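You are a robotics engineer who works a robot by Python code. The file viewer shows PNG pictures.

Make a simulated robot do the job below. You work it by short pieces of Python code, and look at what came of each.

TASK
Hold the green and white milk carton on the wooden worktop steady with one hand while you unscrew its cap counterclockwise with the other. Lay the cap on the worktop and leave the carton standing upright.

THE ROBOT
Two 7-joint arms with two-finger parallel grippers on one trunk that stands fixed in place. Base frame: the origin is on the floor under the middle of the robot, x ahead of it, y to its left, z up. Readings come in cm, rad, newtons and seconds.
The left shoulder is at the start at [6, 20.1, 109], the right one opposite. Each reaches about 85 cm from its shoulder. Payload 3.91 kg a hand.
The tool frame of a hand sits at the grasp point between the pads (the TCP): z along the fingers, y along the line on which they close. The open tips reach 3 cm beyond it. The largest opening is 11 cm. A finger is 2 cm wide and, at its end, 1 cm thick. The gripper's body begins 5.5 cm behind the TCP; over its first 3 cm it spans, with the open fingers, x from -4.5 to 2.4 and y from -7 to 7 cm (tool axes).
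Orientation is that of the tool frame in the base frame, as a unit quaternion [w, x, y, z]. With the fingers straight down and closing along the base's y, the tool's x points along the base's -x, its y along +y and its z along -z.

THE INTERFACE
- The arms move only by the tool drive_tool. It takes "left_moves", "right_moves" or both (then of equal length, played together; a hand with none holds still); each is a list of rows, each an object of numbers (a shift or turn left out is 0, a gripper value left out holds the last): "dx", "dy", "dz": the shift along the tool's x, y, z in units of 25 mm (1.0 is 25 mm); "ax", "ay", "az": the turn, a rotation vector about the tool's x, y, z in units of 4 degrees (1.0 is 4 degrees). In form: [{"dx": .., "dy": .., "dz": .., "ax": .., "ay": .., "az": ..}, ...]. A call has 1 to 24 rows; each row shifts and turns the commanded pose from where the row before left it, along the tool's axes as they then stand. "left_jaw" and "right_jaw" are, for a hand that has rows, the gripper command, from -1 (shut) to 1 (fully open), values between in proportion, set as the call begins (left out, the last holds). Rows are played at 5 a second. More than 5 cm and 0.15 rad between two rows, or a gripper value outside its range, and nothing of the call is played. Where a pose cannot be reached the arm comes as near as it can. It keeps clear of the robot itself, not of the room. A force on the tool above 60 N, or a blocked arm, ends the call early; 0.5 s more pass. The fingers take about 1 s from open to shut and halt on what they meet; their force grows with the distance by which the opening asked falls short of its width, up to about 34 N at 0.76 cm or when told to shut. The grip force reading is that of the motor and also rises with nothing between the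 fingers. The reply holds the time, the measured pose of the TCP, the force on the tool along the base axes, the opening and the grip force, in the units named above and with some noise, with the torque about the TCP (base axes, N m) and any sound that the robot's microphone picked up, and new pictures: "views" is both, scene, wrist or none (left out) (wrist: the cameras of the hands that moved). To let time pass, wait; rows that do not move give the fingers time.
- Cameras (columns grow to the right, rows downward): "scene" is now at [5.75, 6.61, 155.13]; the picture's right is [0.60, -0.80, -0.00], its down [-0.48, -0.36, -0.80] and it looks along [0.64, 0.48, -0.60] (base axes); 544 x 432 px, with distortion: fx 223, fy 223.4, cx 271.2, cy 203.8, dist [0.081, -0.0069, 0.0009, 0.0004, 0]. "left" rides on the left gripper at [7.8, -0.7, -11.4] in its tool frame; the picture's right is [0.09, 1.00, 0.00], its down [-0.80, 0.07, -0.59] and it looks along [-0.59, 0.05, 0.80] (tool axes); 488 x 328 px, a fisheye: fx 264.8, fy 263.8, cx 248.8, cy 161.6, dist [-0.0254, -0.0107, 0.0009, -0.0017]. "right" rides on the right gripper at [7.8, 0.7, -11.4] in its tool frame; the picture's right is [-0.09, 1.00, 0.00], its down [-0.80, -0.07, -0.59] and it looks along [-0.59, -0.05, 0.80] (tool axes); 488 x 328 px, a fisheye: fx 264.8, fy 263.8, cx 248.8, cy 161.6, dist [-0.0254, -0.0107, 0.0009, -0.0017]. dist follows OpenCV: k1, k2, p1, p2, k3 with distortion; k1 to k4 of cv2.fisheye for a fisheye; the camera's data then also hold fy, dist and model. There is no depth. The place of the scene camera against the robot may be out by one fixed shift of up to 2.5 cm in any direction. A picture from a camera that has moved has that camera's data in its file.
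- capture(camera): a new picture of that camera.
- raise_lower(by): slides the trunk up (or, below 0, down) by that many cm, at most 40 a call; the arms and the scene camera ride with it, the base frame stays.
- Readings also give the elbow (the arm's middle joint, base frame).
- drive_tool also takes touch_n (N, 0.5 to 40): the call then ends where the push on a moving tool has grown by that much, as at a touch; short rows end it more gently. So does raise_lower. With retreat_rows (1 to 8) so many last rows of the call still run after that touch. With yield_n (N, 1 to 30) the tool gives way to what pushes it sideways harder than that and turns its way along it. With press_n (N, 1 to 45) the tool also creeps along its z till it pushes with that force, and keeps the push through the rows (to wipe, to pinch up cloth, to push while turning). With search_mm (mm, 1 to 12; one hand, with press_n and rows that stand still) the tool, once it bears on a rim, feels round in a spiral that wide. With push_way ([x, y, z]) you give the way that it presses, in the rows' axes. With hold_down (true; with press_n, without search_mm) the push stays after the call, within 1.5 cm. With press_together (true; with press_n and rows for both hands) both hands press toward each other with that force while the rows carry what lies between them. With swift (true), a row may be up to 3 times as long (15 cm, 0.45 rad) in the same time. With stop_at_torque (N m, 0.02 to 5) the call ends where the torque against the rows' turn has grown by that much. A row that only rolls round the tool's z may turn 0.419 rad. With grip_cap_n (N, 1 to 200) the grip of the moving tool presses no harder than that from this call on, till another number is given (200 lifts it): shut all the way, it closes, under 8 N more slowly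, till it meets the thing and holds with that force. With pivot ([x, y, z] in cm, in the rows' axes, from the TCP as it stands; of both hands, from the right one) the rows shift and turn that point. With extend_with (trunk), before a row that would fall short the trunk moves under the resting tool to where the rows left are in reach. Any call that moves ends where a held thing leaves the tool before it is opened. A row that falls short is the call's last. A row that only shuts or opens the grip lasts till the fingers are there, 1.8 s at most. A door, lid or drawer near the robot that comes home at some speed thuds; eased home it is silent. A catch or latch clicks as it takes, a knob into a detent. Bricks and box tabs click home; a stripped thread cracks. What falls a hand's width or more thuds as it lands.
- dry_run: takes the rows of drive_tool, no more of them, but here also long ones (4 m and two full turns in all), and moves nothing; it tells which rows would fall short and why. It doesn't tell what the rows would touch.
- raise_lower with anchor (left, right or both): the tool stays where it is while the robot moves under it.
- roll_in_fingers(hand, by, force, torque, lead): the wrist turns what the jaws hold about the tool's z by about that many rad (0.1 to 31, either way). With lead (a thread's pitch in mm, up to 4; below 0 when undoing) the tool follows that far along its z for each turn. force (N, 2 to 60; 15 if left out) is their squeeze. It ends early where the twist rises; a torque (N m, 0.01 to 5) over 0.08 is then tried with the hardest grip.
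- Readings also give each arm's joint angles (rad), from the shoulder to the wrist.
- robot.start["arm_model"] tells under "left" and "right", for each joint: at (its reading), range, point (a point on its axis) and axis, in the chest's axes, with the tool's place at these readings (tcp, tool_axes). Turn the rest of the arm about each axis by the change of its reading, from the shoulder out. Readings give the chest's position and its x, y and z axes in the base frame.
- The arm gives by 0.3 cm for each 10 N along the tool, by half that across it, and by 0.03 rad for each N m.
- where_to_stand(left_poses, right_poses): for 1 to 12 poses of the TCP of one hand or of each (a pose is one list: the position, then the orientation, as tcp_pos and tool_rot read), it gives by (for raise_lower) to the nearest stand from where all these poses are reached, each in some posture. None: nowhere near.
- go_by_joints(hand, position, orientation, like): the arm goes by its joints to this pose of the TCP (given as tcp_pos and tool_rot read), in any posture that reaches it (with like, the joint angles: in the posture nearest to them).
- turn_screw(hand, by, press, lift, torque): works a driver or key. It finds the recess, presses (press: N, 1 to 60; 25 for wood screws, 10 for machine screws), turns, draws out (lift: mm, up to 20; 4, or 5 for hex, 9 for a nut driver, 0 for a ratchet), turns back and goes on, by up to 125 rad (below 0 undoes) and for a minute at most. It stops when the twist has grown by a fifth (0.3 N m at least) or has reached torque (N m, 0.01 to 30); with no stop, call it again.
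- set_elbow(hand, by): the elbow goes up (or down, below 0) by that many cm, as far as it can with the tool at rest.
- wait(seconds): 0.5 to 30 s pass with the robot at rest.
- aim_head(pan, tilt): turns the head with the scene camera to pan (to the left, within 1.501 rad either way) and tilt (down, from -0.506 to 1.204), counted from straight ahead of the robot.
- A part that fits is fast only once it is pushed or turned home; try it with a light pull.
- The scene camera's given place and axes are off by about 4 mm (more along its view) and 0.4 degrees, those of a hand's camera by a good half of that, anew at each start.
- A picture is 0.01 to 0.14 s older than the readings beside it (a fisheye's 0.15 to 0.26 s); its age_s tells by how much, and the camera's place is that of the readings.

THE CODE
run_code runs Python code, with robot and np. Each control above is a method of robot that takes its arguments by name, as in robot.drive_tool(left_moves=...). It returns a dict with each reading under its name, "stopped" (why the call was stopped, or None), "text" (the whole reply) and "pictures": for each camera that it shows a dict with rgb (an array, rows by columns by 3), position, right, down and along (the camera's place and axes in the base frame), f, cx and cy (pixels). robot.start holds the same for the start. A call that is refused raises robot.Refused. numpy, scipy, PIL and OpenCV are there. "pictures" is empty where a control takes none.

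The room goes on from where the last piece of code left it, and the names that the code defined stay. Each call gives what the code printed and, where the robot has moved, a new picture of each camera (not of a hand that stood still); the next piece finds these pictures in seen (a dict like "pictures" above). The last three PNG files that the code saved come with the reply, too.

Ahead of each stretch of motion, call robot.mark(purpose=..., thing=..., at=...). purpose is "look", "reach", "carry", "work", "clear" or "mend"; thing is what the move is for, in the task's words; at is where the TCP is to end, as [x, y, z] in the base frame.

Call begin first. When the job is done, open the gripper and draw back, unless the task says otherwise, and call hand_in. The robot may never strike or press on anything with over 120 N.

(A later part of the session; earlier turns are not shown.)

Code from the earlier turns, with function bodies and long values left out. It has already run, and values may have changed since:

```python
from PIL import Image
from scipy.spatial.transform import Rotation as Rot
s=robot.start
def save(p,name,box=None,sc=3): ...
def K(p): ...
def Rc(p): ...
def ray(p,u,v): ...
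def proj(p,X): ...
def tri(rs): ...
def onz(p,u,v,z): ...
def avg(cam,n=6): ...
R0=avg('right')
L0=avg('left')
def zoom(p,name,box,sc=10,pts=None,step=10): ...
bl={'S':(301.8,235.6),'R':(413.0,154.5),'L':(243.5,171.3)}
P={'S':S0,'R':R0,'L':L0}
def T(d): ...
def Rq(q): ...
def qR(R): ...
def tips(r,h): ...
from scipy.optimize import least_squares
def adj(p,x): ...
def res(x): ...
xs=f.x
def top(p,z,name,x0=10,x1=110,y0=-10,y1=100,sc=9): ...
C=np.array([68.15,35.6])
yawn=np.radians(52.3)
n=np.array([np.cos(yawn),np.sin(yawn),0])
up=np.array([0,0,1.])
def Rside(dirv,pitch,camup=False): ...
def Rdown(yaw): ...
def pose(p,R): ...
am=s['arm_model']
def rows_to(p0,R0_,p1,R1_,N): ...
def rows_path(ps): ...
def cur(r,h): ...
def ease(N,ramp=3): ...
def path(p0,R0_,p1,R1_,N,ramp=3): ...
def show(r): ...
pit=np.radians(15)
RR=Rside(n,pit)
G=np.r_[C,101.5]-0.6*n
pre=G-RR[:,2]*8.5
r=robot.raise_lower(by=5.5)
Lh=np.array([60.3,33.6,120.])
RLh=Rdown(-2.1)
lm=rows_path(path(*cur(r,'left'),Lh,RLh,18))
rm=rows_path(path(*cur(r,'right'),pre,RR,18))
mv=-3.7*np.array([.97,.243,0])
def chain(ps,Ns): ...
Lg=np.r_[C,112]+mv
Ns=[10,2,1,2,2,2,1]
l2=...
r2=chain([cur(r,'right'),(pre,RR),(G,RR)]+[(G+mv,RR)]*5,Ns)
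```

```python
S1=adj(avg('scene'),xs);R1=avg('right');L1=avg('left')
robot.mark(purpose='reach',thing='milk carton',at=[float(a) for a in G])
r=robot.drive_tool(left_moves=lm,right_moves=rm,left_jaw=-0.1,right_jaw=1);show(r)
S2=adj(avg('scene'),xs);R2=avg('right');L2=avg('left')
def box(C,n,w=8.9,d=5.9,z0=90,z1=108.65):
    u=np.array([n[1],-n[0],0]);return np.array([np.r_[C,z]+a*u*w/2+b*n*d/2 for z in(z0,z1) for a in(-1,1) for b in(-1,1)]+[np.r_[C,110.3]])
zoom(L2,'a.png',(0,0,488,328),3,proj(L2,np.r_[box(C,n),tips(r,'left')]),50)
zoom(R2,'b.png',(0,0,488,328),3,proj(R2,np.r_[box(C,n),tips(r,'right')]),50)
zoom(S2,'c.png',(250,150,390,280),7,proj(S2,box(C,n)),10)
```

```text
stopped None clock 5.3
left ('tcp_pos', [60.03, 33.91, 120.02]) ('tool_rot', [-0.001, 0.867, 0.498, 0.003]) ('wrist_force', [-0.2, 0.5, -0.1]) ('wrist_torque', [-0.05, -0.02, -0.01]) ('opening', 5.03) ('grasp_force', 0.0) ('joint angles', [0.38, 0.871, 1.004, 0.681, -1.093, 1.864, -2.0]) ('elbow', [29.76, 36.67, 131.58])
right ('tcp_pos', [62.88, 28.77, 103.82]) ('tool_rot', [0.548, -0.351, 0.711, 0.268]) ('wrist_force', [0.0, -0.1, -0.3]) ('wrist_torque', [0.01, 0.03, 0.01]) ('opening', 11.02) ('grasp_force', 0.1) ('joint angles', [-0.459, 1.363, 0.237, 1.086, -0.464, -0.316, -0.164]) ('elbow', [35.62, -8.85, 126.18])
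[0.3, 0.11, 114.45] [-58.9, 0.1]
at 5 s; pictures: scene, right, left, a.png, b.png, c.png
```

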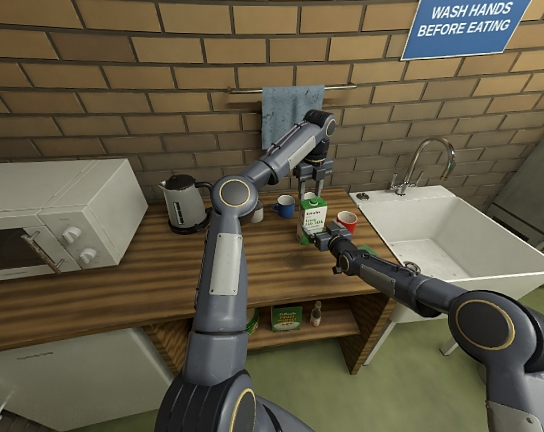

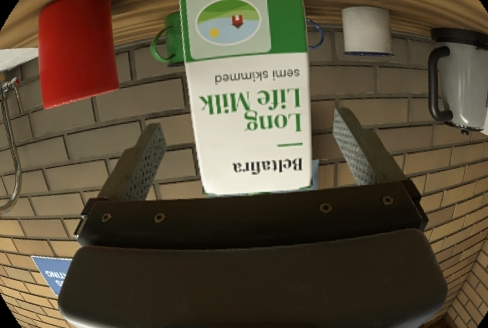

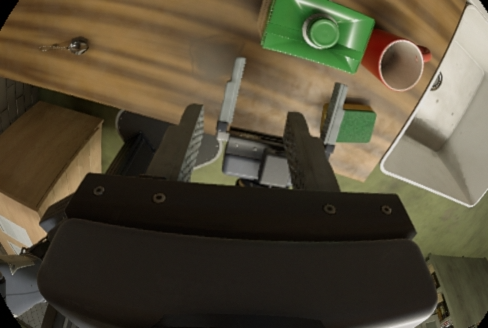

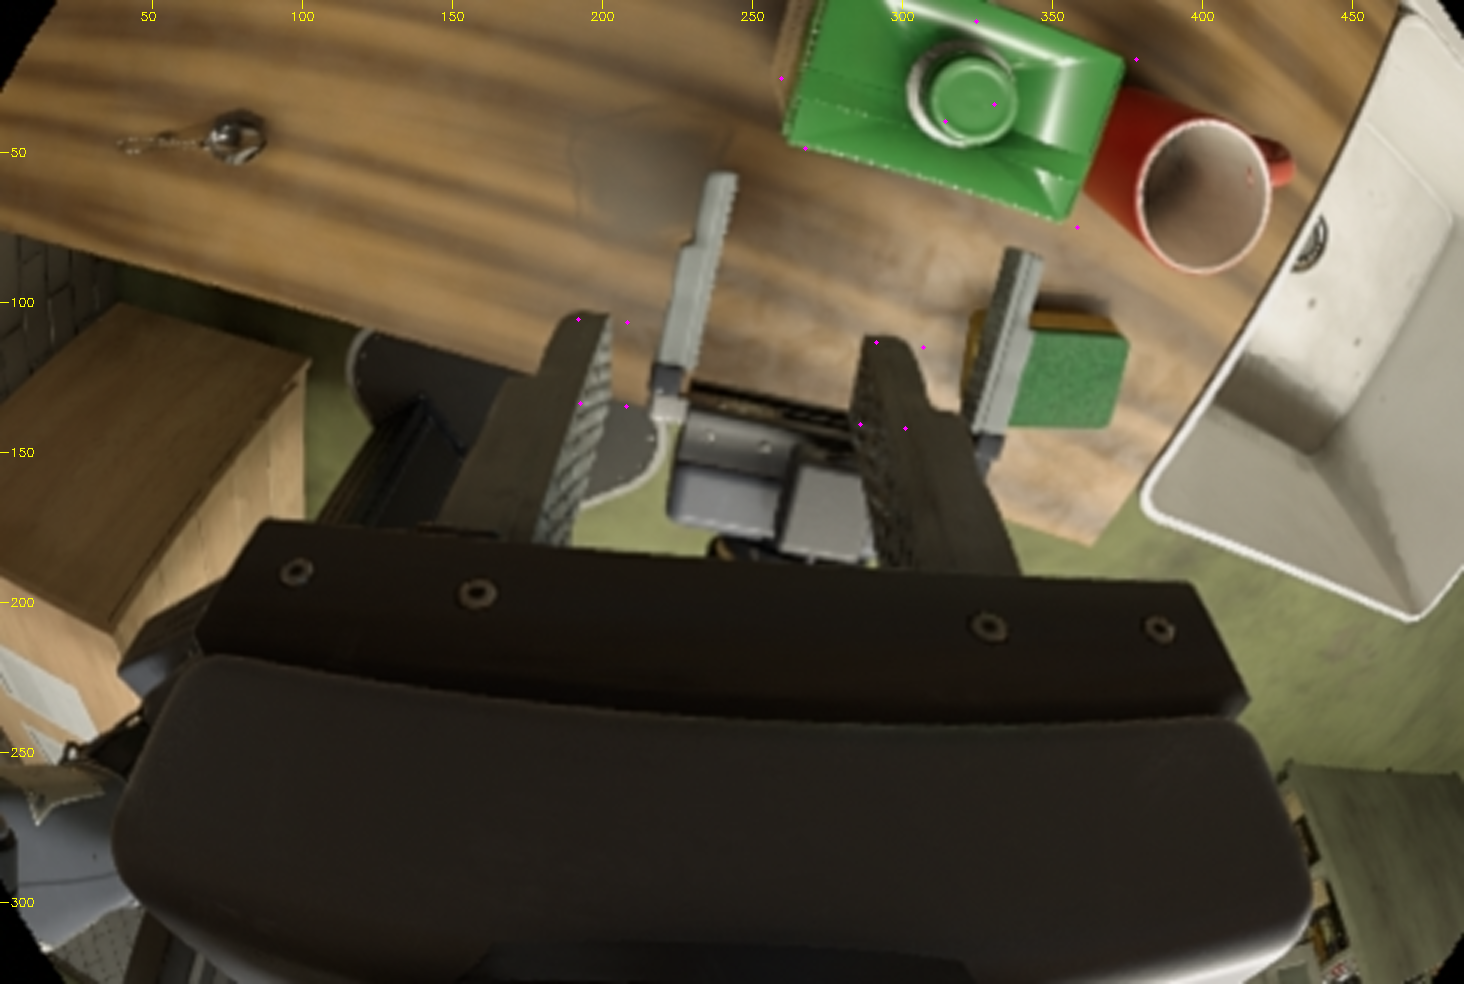

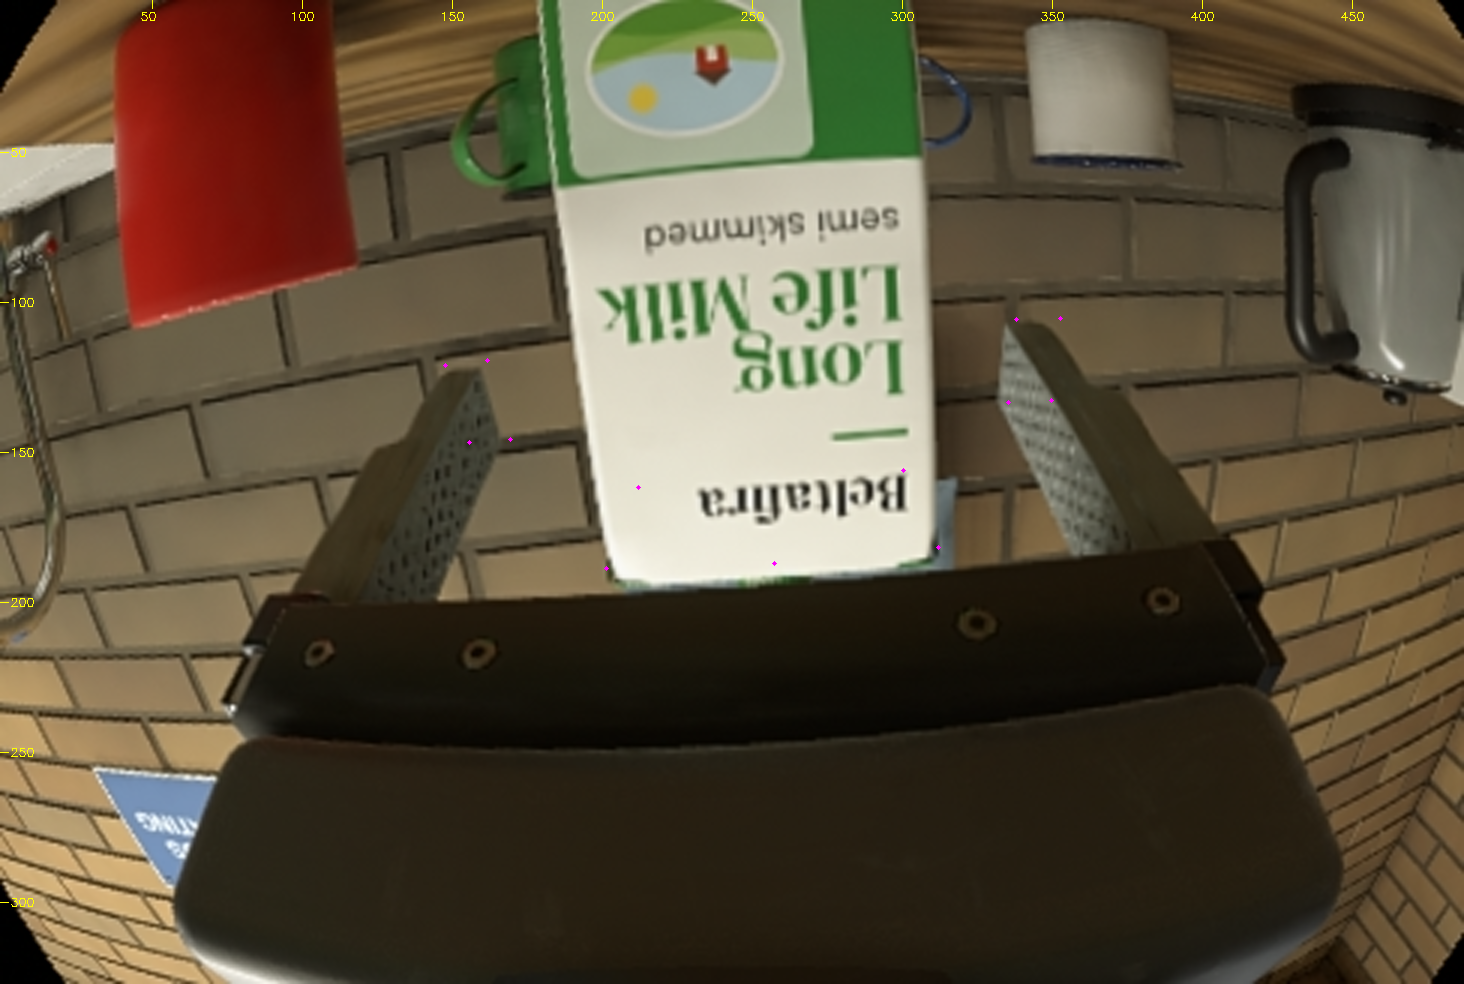

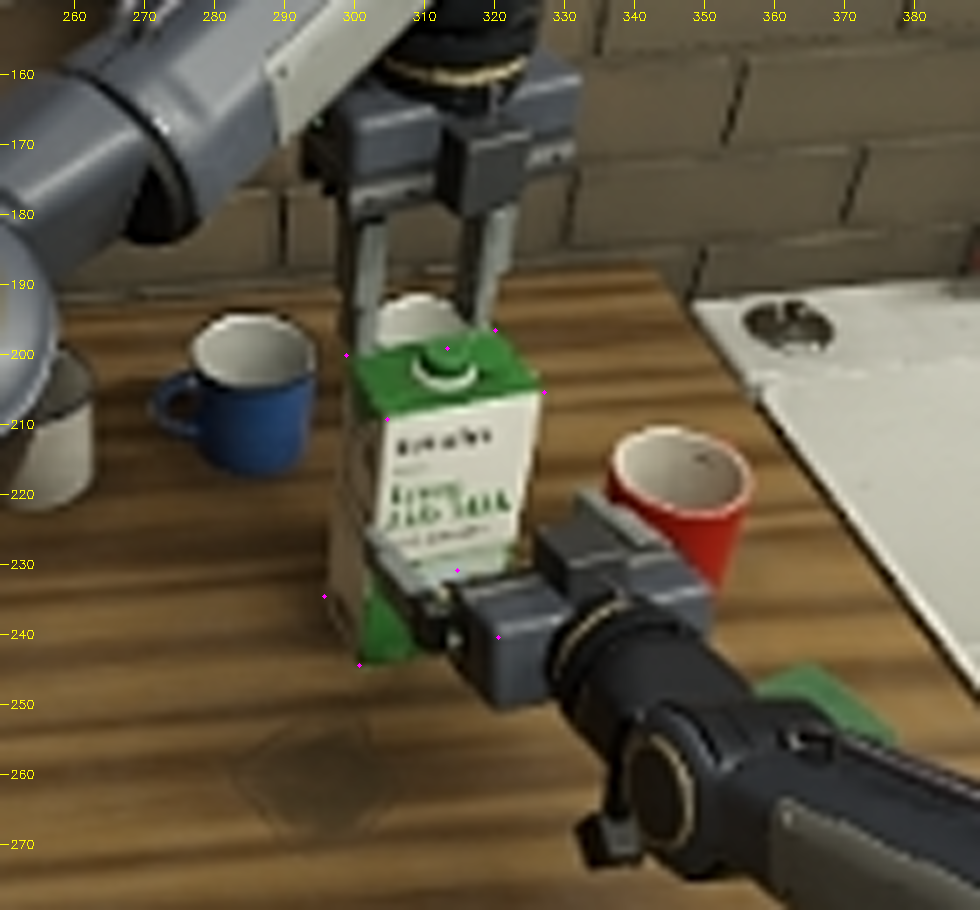

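```python
def zoomg(p,box,sc=12,pts=None,step=5,gamma=.7):
    q=dict(p);q['rgb']=(255*(p['rgb']/255.)**gamma).astype(np.uint8)
    zoom(q,'/tmp/_z.bmp',box,sc,pts,step);return np.array(Image.open('/tmp/_z.bmp'))
Image.fromarray(np.vstack([np.hstack([zoomg(L2,(175,95,220,145),10),zoomg(L2,(270,100,315,150),10),zoomg(R2,(135,112,180,162),10)]),np.hstack([zoomg(L0,(130,92,175,142),10),zoomg(L0,(315,107,360,157),10),zoomg(R2,(320,95,365,145),10)])])).save('a.png')
Image.fromarray(np.vstack([np.hstack([zoomg(p,(a-12,b-12,a+12,b+12),14,gamma=.5) for a,b in cs]) for p,cs in[(L2,[(98,190),(158,198),(329,208),(386,209)]),(R2,[(105,217),(159,218),(325,207),(387,200)])]])).save('b.png')
zoom(L2,'c.png',(250,0,385,85),10)
```

```text
at 5 s; pictures: a.png, b.png, c.png
```

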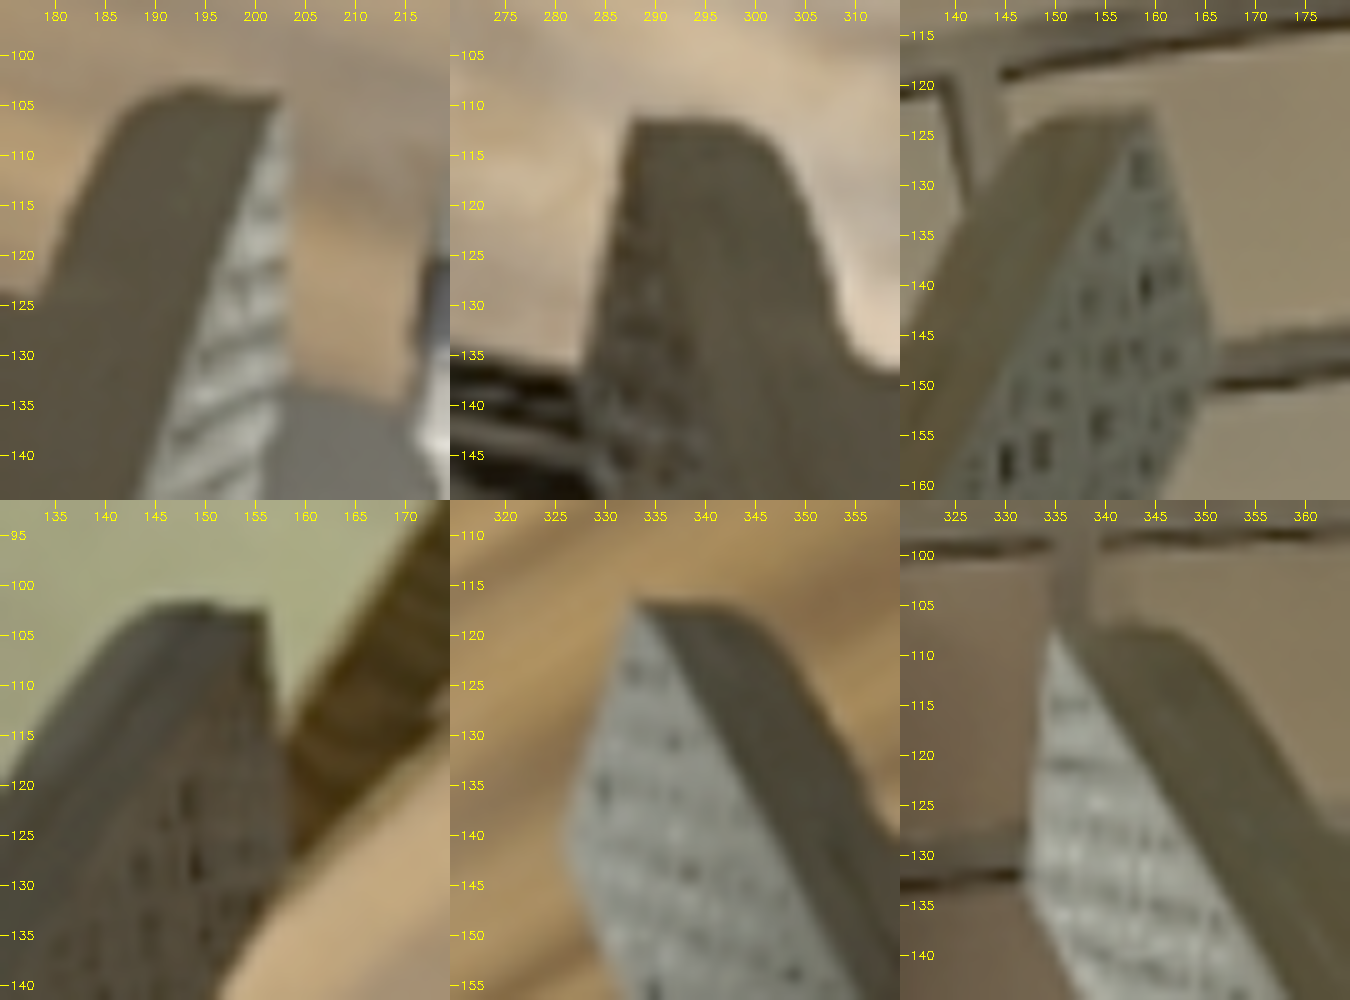

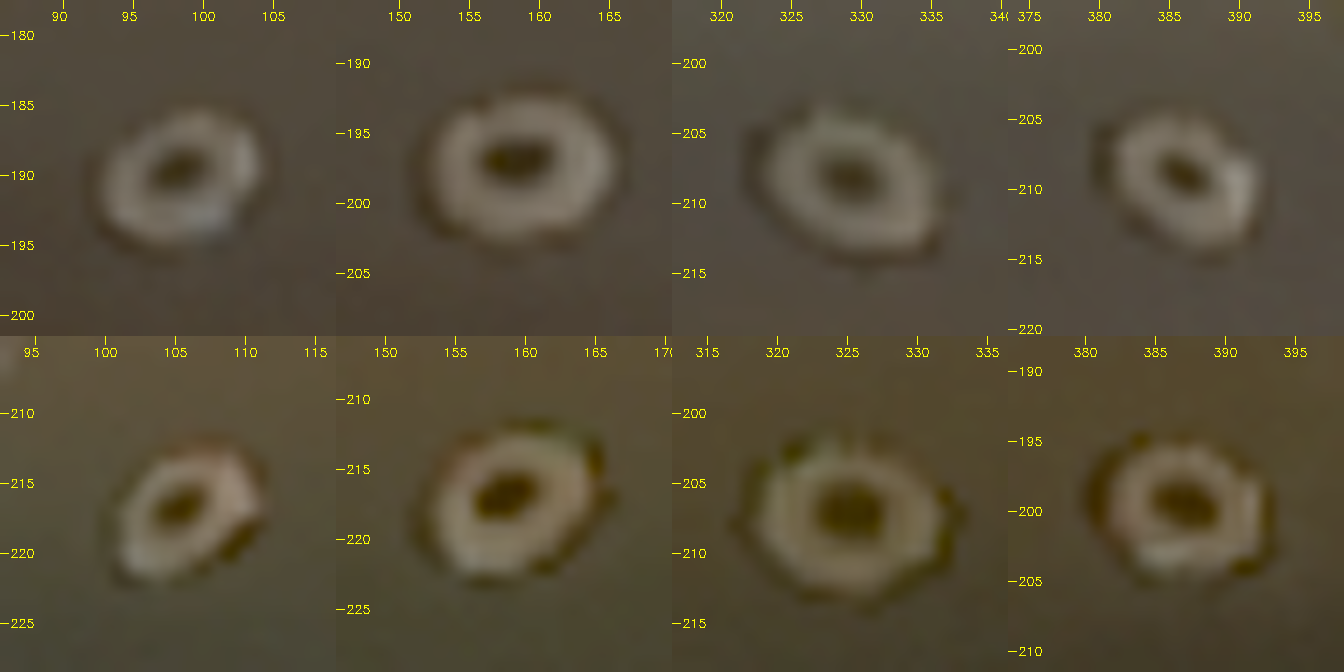

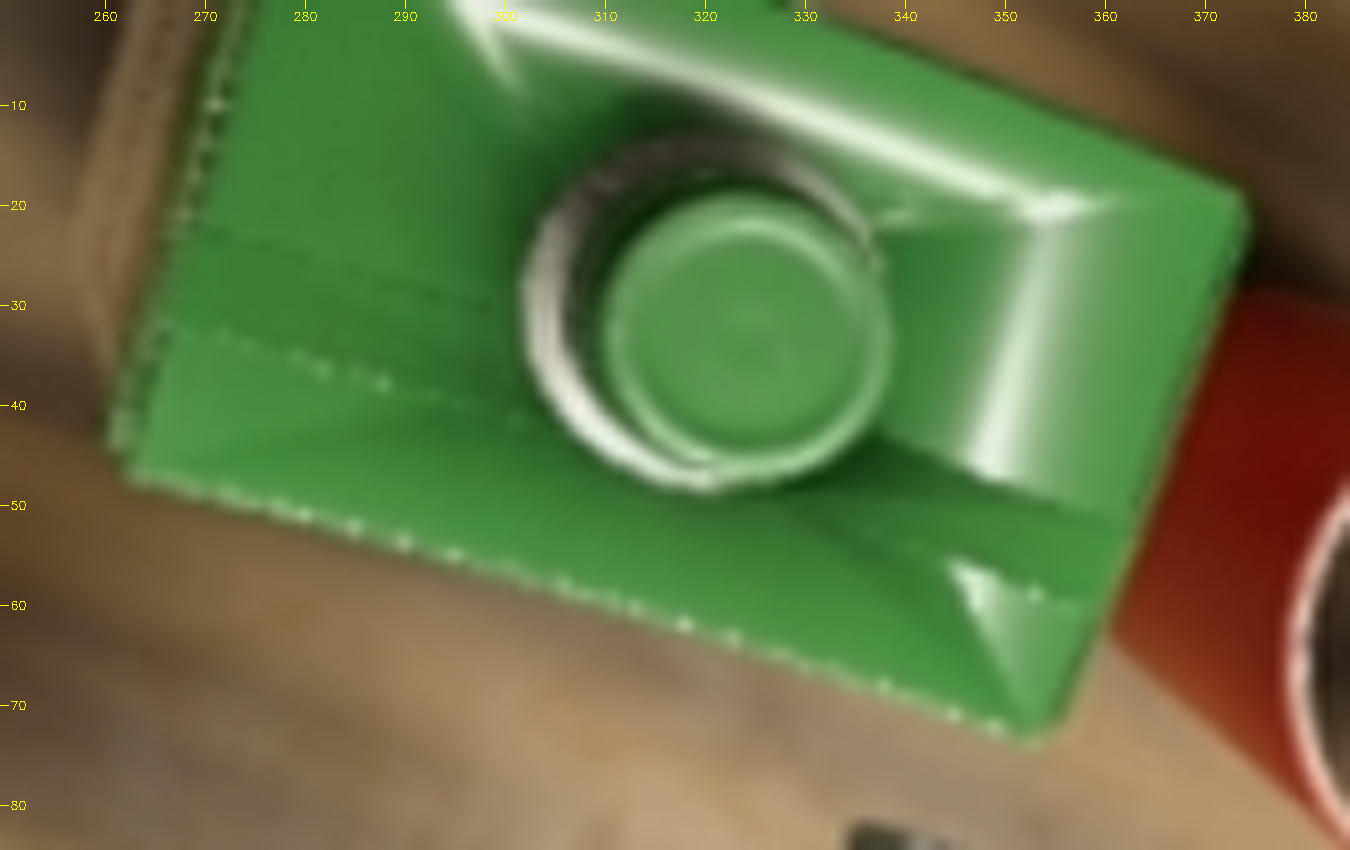

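```python
def snap(h,n=8):
    rs=[robot.capture(camera=h) for i in range(n)]
    ps=[q['pictures'][h] for q in rs]
    p=dict(ps[-1]); p['rgb']=np.clip(np.mean([q['rgb'].astype(float) for q in ps],0)+.5,0,255).astype(np.uint8)
    for k in ['position','right','down','along']: p[k]=np.mean([q[k] for q in ps],0)
    return p,rs
p,rs=snap('left',2);print(rs[0].keys());print(rs[0]['text'])
nom={}
for h in['left','right']:
    pp,Rt=cur(s,h);c=s['pictures'][h]
    q=dict(c);q['position']=Rt.T@(c['position']-pp)
    for k in['right','down','along']:q[k]=Rt.T@c[k]
    nom[h]=q;print(h,q['position'],np.round(Rc(q).T,4).tolist())
```

```text
dict_keys(['stopped', 'text', 'taken', 'pictures'])
taken
left [  7.9   -0.7  -11.44] [[0.0887, 0.9961, 0.0021], [-0.8009, 0.0726, -0.5944], [-0.5922, 0.0511, 0.8042]]
right [  7.91   0.65 -11.43] [[-0.0874, 0.9962, 0.0012], [-0.7998, -0.0695, -0.5963], [-0.5939, -0.0531, 0.8028]]
at 5 s; pictures: none, as the robot has not moved
```

```python
p,rs=snap('left',6)
for q in rs: print(q['pictures']['left']['position'],q['pictures']['left']['along'].tolist())
for h,c in[('left',L2),('right',R2)]:
    pp,Rt=cur(r,h);print(Rt.T@(c['position']-pp),np.round((Rt.T@Rc(c)).T,4).tolist())
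nom['left']['position']=np.array([7.83,-.7,-11.42]);nom['right']['position']=np.array([7.83,.7,-11.42])
for k,v in zip(['right','down','along'],[[.088,.9961,0],[-.8005,.0707,-.595],[-.5927,.0524,.8037]]):
    nom['left'][k]=np.array(v);nom['right'][k]=np.array(v)*([-1,1,1] if k=='right' else [1,-1,1])
tipobs=[('left',1,-5.03/2,(202.6,104.3)),('left',-1,-5.03/2,(203.7,131.5)),('left',1,5.03/2,(287.5,111)),('left',-1,5.03/2,(282.2,138)),
('left',1,-5.505,(156.2,102.3)),('left',-1,-5.505,(159,129)),('left',1,5.505,(332.8,116.2)),('left',-1,5.505,(325.6,142.5)),
('right',1,-5.505,(159.5,122)),('right',-1,-5.505,(166.8,147.5)),('right',1,5.505,(334.5,106.8)),('right',-1,5.505,(331.8,133.5))]
scr={'left':[(98.3,189.7),(158.4,197),(329.3,208.2),(386,209)],'right':[(105.3,216.8),(158.7,217),(325.3,207),(387.2,199.5)]}
def res(x):
    c={'left':adj(nom['left'],x[:6]),'right':adj(nom['right'],x[6:12])}
    hw,tz,dy,sx,sz,y1,y2=x[12:]
    o=[(proj(c[h],[a*hw,y+np.sign(y)*dy,tz])[0]-uv)/([.5,.5] if a>0 else [.5,1.2]) for h,a,y,uv in tipobs]
    for h in scr: o+=[(proj(c[h],[[sx,y,sz] for y in(-y2,-y1,y1,y2)])-scr[h]).ravel()/.4]
    o+=[x[:3]/.2,x[3:6]/.004,x[6:9]/.2,x[9:12]/.004,[(hw-1)/.05,(tz-3)/.06,dy/.03]]
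    return np.concatenate(o)
f=least_squares(res,np.r_[np.zeros(12),1,3,0,2.4,-6,2.5,4.5]);print(f.x[:3],np.degrees(f.x[3:6]),f.x[6:9],np.degrees(f.x[9:12]),f.x[12:],f.fun)
xc={'left':f.x[:6],'right':f.x[6:12]}
def toolpose(p,h):
    Rt=Rc(p)@Rc(nom[h]).T;return p['position']-Rt@nom[h]['position'],Rt
def cal(p,h):
    pp,Rt=toolpose(p,h);return adj(p,np.r_[Rt@xc[h][:3],Rt@xc[h][3:]])
P.update(L0=cal(L0,'left'),R0=cal(R0,'right'),L2=cal(L2,'left'),R2=cal(R2,'right'),S2=S2)
print(toolpose(L2,'left')[0],toolpose(R2,'right')[0],pre)
print('capTop',T({'S':(315.3,187.4),'R0':(443.4,237.3),'L2':(324.4,33.2)}))
print('topFL',T({'S':(306.3,197),'R0':(452.8,213.2),'L2':(260.5,47.3),'R2':(310.5,187)}))
print('topFR',T({'S':(329.5,193.2),'L2':(354.8,75.3),'R2':(203,194.5)}))
print('topBR',T({'S':(322,184.7),'L2':(376,19.5)}))
print('midFL',T({'S':(303.6,220),'R0':(429,177.2),'R2':(306.5,52)}))
print('bl',T({'S':bl['S'],'R0':bl['R'],'L0':bl['L']}))
```

```text
[ 63.34  40.9  131.49] [-0.2519, -0.5344, -0.8068]
[ 63.34  40.9  131.49] [-0.2519, -0.5344, -0.8068]
[ 63.34  40.9  131.49] [-0.2519, -0.5344, -0.8068]
[ 63.34  40.9  131.49] [-0.2519, -0.5344, -0.8068]
[ 63.34  40.9  131.49] [-0.2519, -0.5344, -0.8068]
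[ 63.34  40.9  131.49] [-0.2519, -0.5344, -0.8068]
[  7.78  -0.65 -11.42] [[0.0884, 0.9961, 0.0025], [-0.7999, 0.0725, -0.5957], [-0.5935, 0.0507, 0.8032]]
[  7.8    0.61 -11.4 ] [[-0.0873, 0.9962, 0.0009], [-0.8016, -0.0697, -0.5938], [-0.5915, -0.0525, 0.8046]]
[-0.19  0.31 -0.09] [ 0.04 -0.01 -0.13] [ 0.13  0.09 -0.02] [-0.21 -0.06  0.15] [ 0.98  3.01  0.03  2.11 -6.11  2.6   4.72] [ 1.7  -0.12 -0.8   0.47 -0.81 -0.21 -0.08  0.05  0.6  -0.12 -0.25  0.37
  0.04 -0.    0.14 -0.33 -0.42 -0.42 -0.1  -0.31 -0.11  0.7   1.03  0.5
 -0.52  0.36  0.25  0.1   0.27 -0.05 -0.35 -0.22 -0.03  0.04  0.01 -0.19
  0.03  0.08 -0.19 -0.13 -0.93  1.54 -0.46  0.17 -0.04 -0.56  0.64  0.46
 -0.09 -0.9  -0.27  0.66 -0.35  0.16  0.86]
[ 60.02  33.84 120.03] [ 62.98  28.74 103.82] [ 62.76  28.63 103.7 ]
capTop (array([ 67.9 ,  35.47, 110.33]), [0.08, 0.08, 0.11])
topFL (array([ 62.61,  35.93, 108.92]), [0.07, 0.02, 0.21, 0.17])
topFR (array([ 69.57,  30.46, 108.93]), [0.03, 0.04, 0.03])
topBR (array([ 73.24,  35.11, 108.89]), [0.13, 0.13])
midFL (array([62.58, 35.74, 98.41]), [0.17, 0.04, 0.2])
bl (array([62.61, 36.03, 89.82]), [0.1, 0.17, 0.21])
at 5 s; pictures: none, as the robot has not moved
```

```python
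C=np.array([67.92,35.52]);yawn=np.radians(51.8)
n=np.array([np.cos(yawn),np.sin(yawn),0]);u=np.array([n[1],-n[0],0])
RR=Rside(n,pit);G=np.r_[C,101.6]-0.4*n
p0=(cur(r,'right')[0]+toolpose(R2,'right')[0])/2
robot.mark(purpose='reach',thing='milk carton',at=[float(a) for a in G])
r=robot.drive_tool(right_moves=rows_path(path(p0,cur(r,'right')[1],G,RR,8)),views='both');show(r);print(G,toolpose(r['pictures']['right'],'right')[0])
```

```text
stopped None clock 7.5
left ('tcp_pos', [59.99, 33.75, 120.13]) ('tool_rot', [-0.001, 0.867, 0.499, 0.003]) ('wrist_force', [-0.4, -0.2, 0.1]) ('wrist_torque', [-0.03, 0.02, 0.02]) ('opening', 5.03) ('grasp_force', 0.0) ('joint angles', [0.379, 0.873, 1.004, 0.681, -1.093, 1.864, -1.997]) ('elbow', [30.15, 36.48, 131.17])
right ('tcp_pos', [67.92, 35.31, 101.49]) ('tool_rot', [0.548, -0.347, 0.714, 0.265]) ('wrist_force', [0.3, 0.4, -0.7]) ('wrist_torque', [0.0, 0.03, -0.02]) ('opening', 11.02) ('grasp_force', 0.2) ('joint angles', [-0.457, 1.792, 0.927, 0.387, -0.922, 0.087, -0.374]) ('elbow', [35.64, -4.17, 112.52])
[0.33, 0.12, 114.45] [-58.9, 0.1]
[ 67.67  35.21 101.6 ] [ 67.93  35.32 101.46]
at 7 s; pictures: scene, right
```

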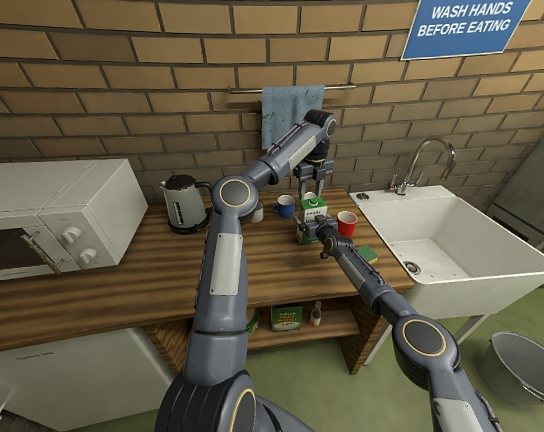

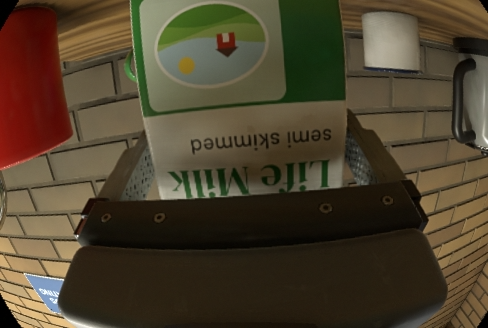

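```python
robot.mark(purpose='reach',thing='milk carton',at=[67.9,35.3,101.5])
r=robot.drive_tool(right_moves=[{}],right_jaw=-1,grip_cap_n=20,views='both');show(r);print(r['text'])
L3=avg('left');zoom(L3,'a.png',(200,0,420,130),6)
```

```text
stopped None clock 9.1
left ('tcp_pos', [59.97, 33.76, 120.13]) ('tool_rot', [-0.001, 0.867, 0.499, 0.003]) ('wrist_force', [-0.4, 0.0, 0.3]) ('wrist_torque', [-0.02, 0.0, 0.02]) ('opening', 5.03) ('grasp_force', 0.1) ('joint angles', [0.377, 0.873, 1.004, 0.679, -1.093, 1.864, -1.997]) ('elbow', [30.15, 36.59, 131.52])
right ('tcp_pos', [67.87, 35.46, 101.53]) ('tool_rot', [0.547, -0.345, 0.716, 0.263]) ('wrist_force', [-1.3, 1.9, 1.4]) ('wrist_torque', [-0.04, -0.1, 0.04]) ('opening', 8.98) ('grasp_force', 20.9) ('joint angles', [-0.466, 1.782, 0.874, 0.391, -0.913, 0.08, -0.325]) ('elbow', [35.42, -3.66, 112.99])
[0.3, 0.13, 114.45] [-58.9, 0.1]
clock: 9.1
left_tcp_pos: [59.97, 33.76, 120.13]
left_tool_rot: [-0.001, 0.867, 0.499, 0.003]
left_wrist_force: [-0.4, 0.0, 0.3]
left_mean force: [0.07, 0.02, 0.02]
left_wrist_torque: [-0.02, 0.0, 0.02]
left_opening: 5.03
left_grasp_force: 0.1
left_joint angles: [0.377, 0.873, 1.004, 0.679, -1.093, 1.864, -1.997]
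left_elbow: [30.15, 36.59, 131.52]
right_tcp_pos: [67.87, 35.46, 101.53]
right_tool_rot: [0.547, -0.345, 0.716, 0.263]
right_wrist_force: [-1.3, 1.9, 1.4]
right_mean force: [-0.14, 0.76, 0.55]
right_wrist_torque: [-0.04, -0.1, 0.04]
right_opening: 8.98
right_grasp_force: 20.9
right_joint angles: [-0.466, 1.782, 0.874, 0.391, -0.913, 0.08, -0.325]
right_elbow: [35.42, -3.66, 112.99]
right joints allow a turn about the tool's z of: [4.887, -2.967]
trunk travel left (down, up): [-58.9, 0.1]
chest position: [0.3, 0.13, 114.45]
chest axes: [[1.0, 0.0001, -0.0026], [-0.0001, 1.0, -0.0016], [0.0026, 0.0016, 1.0]]
head pan, tilt: [0.648, 0.646]
at 9 s; pictures: scene, right, a.png
```

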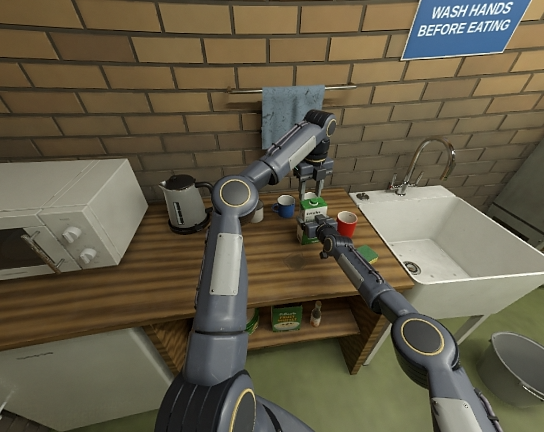

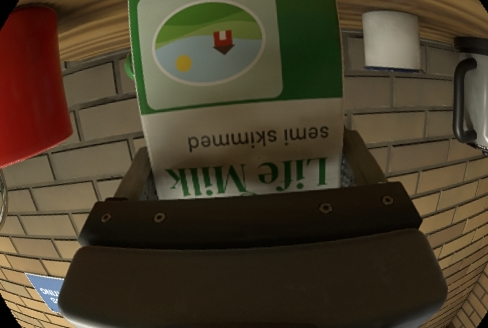

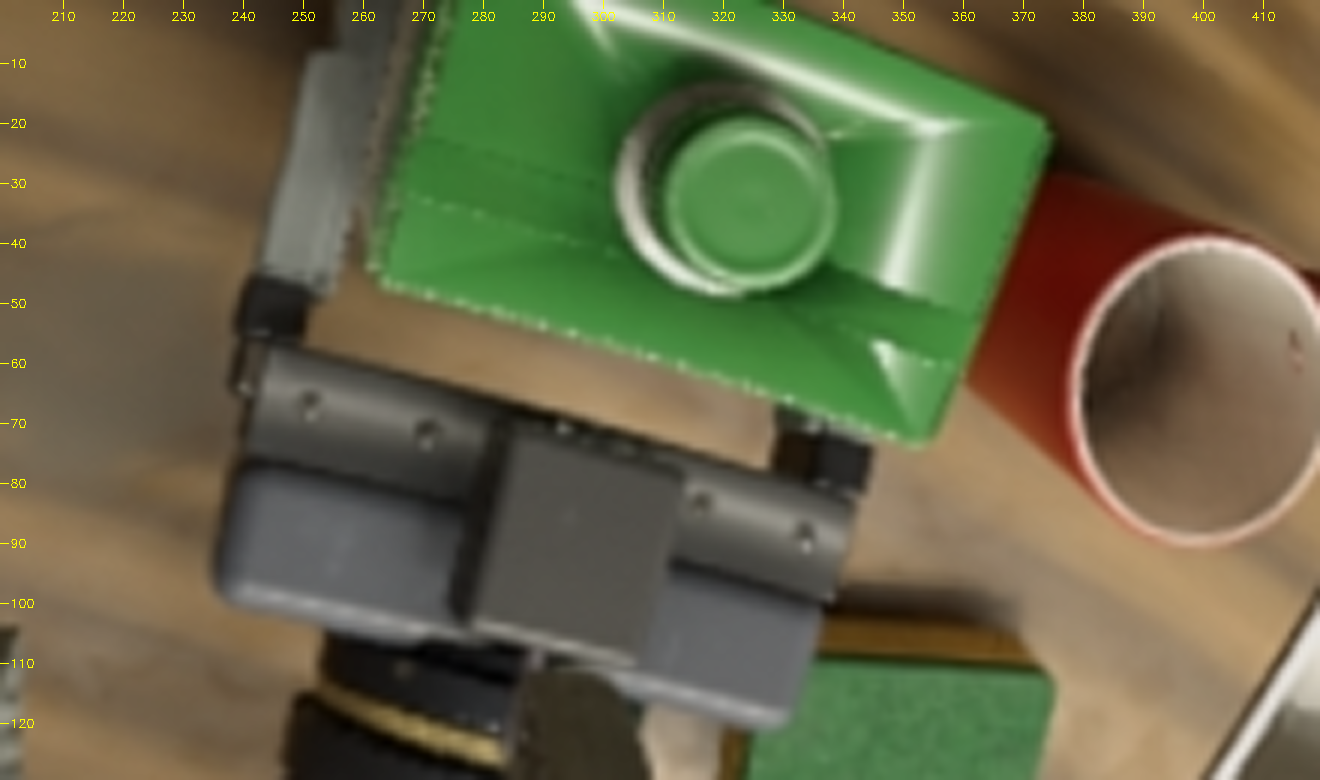

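```python
mv=-3.7*np.array([.97,.243,0])
pR,RRm=cur(r,'right');pR0=pR.copy();RR0=RRm.copy()
N=10
ts=np.linspace(0,1,N+1)
sm=lambda t:(lambda c:c*c*(3-2*c))(np.clip(t,0,1))
pr=[(pR+mv*sm((t-.12)/.7)+up*0.9*(sm(t/.3)-sm((t-.62)/.38)),RRm) for t in ts]
Lp=np.r_[C,115.8]+mv;RL=Rdown(-2.6)
pl=path(*cur(r,'left'),Lp,RL,N)
print(robot.dry_run(left_moves=rows_path(pl),right_moves=rows_path(pr))['text'])
robot.mark(purpose='carry',thing='milk carton',at=[float(a) for a in pR+mv])
r=robot.drive_tool(left_moves=rows_path(pl)+[{},{}],right_moves=rows_path(pr)+[{},{}],views='both');print(r['text'])
L4=avg('left');S4=adj(avg('scene'),xs);R4=avg('right');zoom(L4,'a.png',(160,20,340,160),7)
```

```text
every row is in reach
clock: 12.3
left_tcp_pos: [64.57, 34.43, 115.84]
left_tool_rot: [0.001, 0.964, 0.265, -0.004]
left_wrist_force: [0.4, 0.3, -0.1]
left_mean force: [-0.04, 0.3, -0.06]
left_wrist_torque: [-0.03, -0.02, -0.01]
left_opening: 5.03
left_grasp_force: 0.0
left_joint angles: [0.257, 1.045, 0.939, 0.375, -1.176, 1.861, -2.649]
left_elbow: [34.53, 32.78, 127.7]
right_tcp_pos: [63.94, 34.08, 101.62]
right_tool_rot: [0.546, -0.345, 0.716, 0.265]
right_wrist_force: [0.1, 0.3, -9.0]
right_mean force: [-0.15, 0.07, -7.85]
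right_wrist_torque: [-0.03, 0.02, 0.0]
right_opening: 8.98
right_grasp_force: 20.5
right_joint angles: [-0.579, 1.532, 0.155, 0.799, -0.485, -0.229, -0.019]
right_elbow: [34.3, -3.23, 122.14]
left joints allow a turn about the tool's z of: [0.349, -5.585]
right joints allow a turn about the tool's z of: [5.934, -4.887]
trunk travel left (down, up): [-58.9, 0.1]
chest position: [0.4, 0.19, 114.47]
chest axes: [[1.0, 0.0, -0.0034], [0.0, 1.0, -0.0019], [0.0034, 0.0019, 1.0]]
head pan, tilt: [0.648, 0.646]
at 12 s; pictures: scene, right, left, a.png
```

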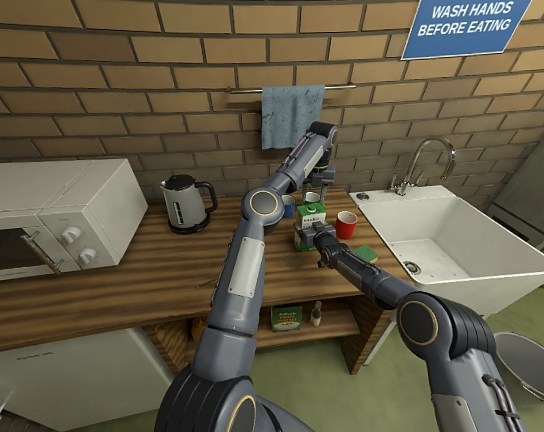

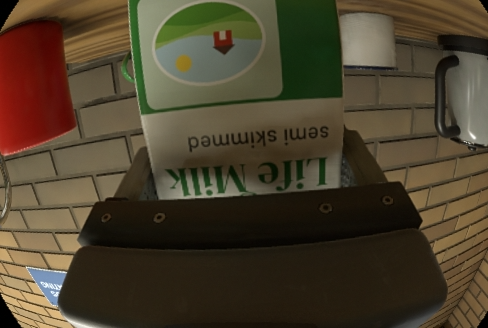

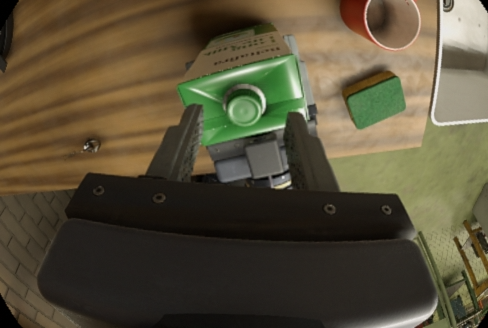

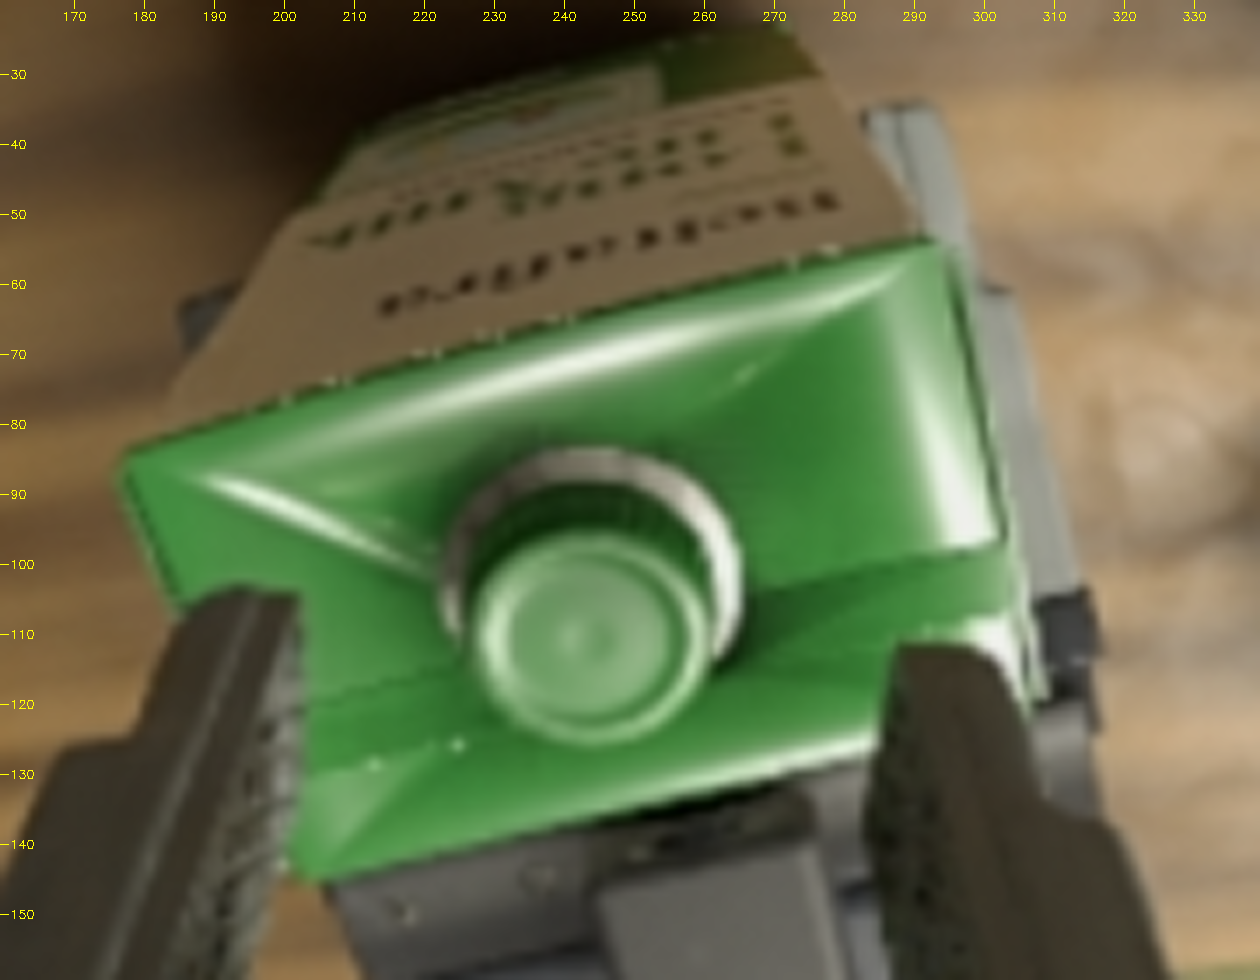

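```python
pR,RRm=cur(r,'right')
robot.mark(purpose='carry',thing='milk carton',at=[float(a) for a in pR-up*.2])
r=robot.drive_tool(right_moves=rows_to(pR,RRm,pR-up*.6,RRm,10),touch_n=6,views='both');print(r['text'])
L5=avg('left');S5=adj(avg('scene'),xs);R5=avg('right');zoom(L5,'a.png',(165,45,315,155),9)
zoom(S5,'b.png',(270,180,360,270),10,proj(S5,box(C+(np.array(r['right_tcp_pos'])-pR0)[:2],n,z0=89.85,z1=108.9)))
```

```text
clock: 14.3
left_tcp_pos: [64.58, 34.41, 115.83]
left_tool_rot: [0.001, 0.964, 0.265, -0.005]
left_wrist_force: [0.3, 0.2, 0.4]
left_wrist_torque: [-0.02, 0.01, 0.01]
left_opening: 5.03
left_grasp_force: 0.0
left_joint angles: [0.255, 1.047, 0.939, 0.37, -1.178, 1.861, -2.651]
left_elbow: [34.53, 32.78, 127.7]
right_tcp_pos: [63.96, 34.09, 101.57]
right_tool_rot: [0.547, -0.345, 0.716, 0.264]
right_wrist_force: [-0.5, 0.7, -5.8]
right_wrist_torque: [-0.03, -0.03, -0.02]
right_opening: 8.98
right_grasp_force: 20.8
right_joint angles: [-0.581, 1.536, 0.154, 0.796, -0.485, -0.227, -0.019]
right_elbow: [34.11, -3.04, 121.87]
right joints allow a turn about the tool's z of: [5.934, -4.887]
trunk travel left (down, up): [-58.9, 0.1]
chest position: [0.38, 0.17, 114.47]
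chest axes: [[1.0, 0.0, -0.0032], [0.0, 1.0, -0.0017], [0.0032, 0.0017, 1.0]]
head pan, tilt: [0.648, 0.646]
stopped in row 8 (right hand): the force on the tool changed by as much as was asked; the commanded pose now lies on the row's line, as far along as the tool got
at 14 s; pictures: scene, a.png, b.png
```

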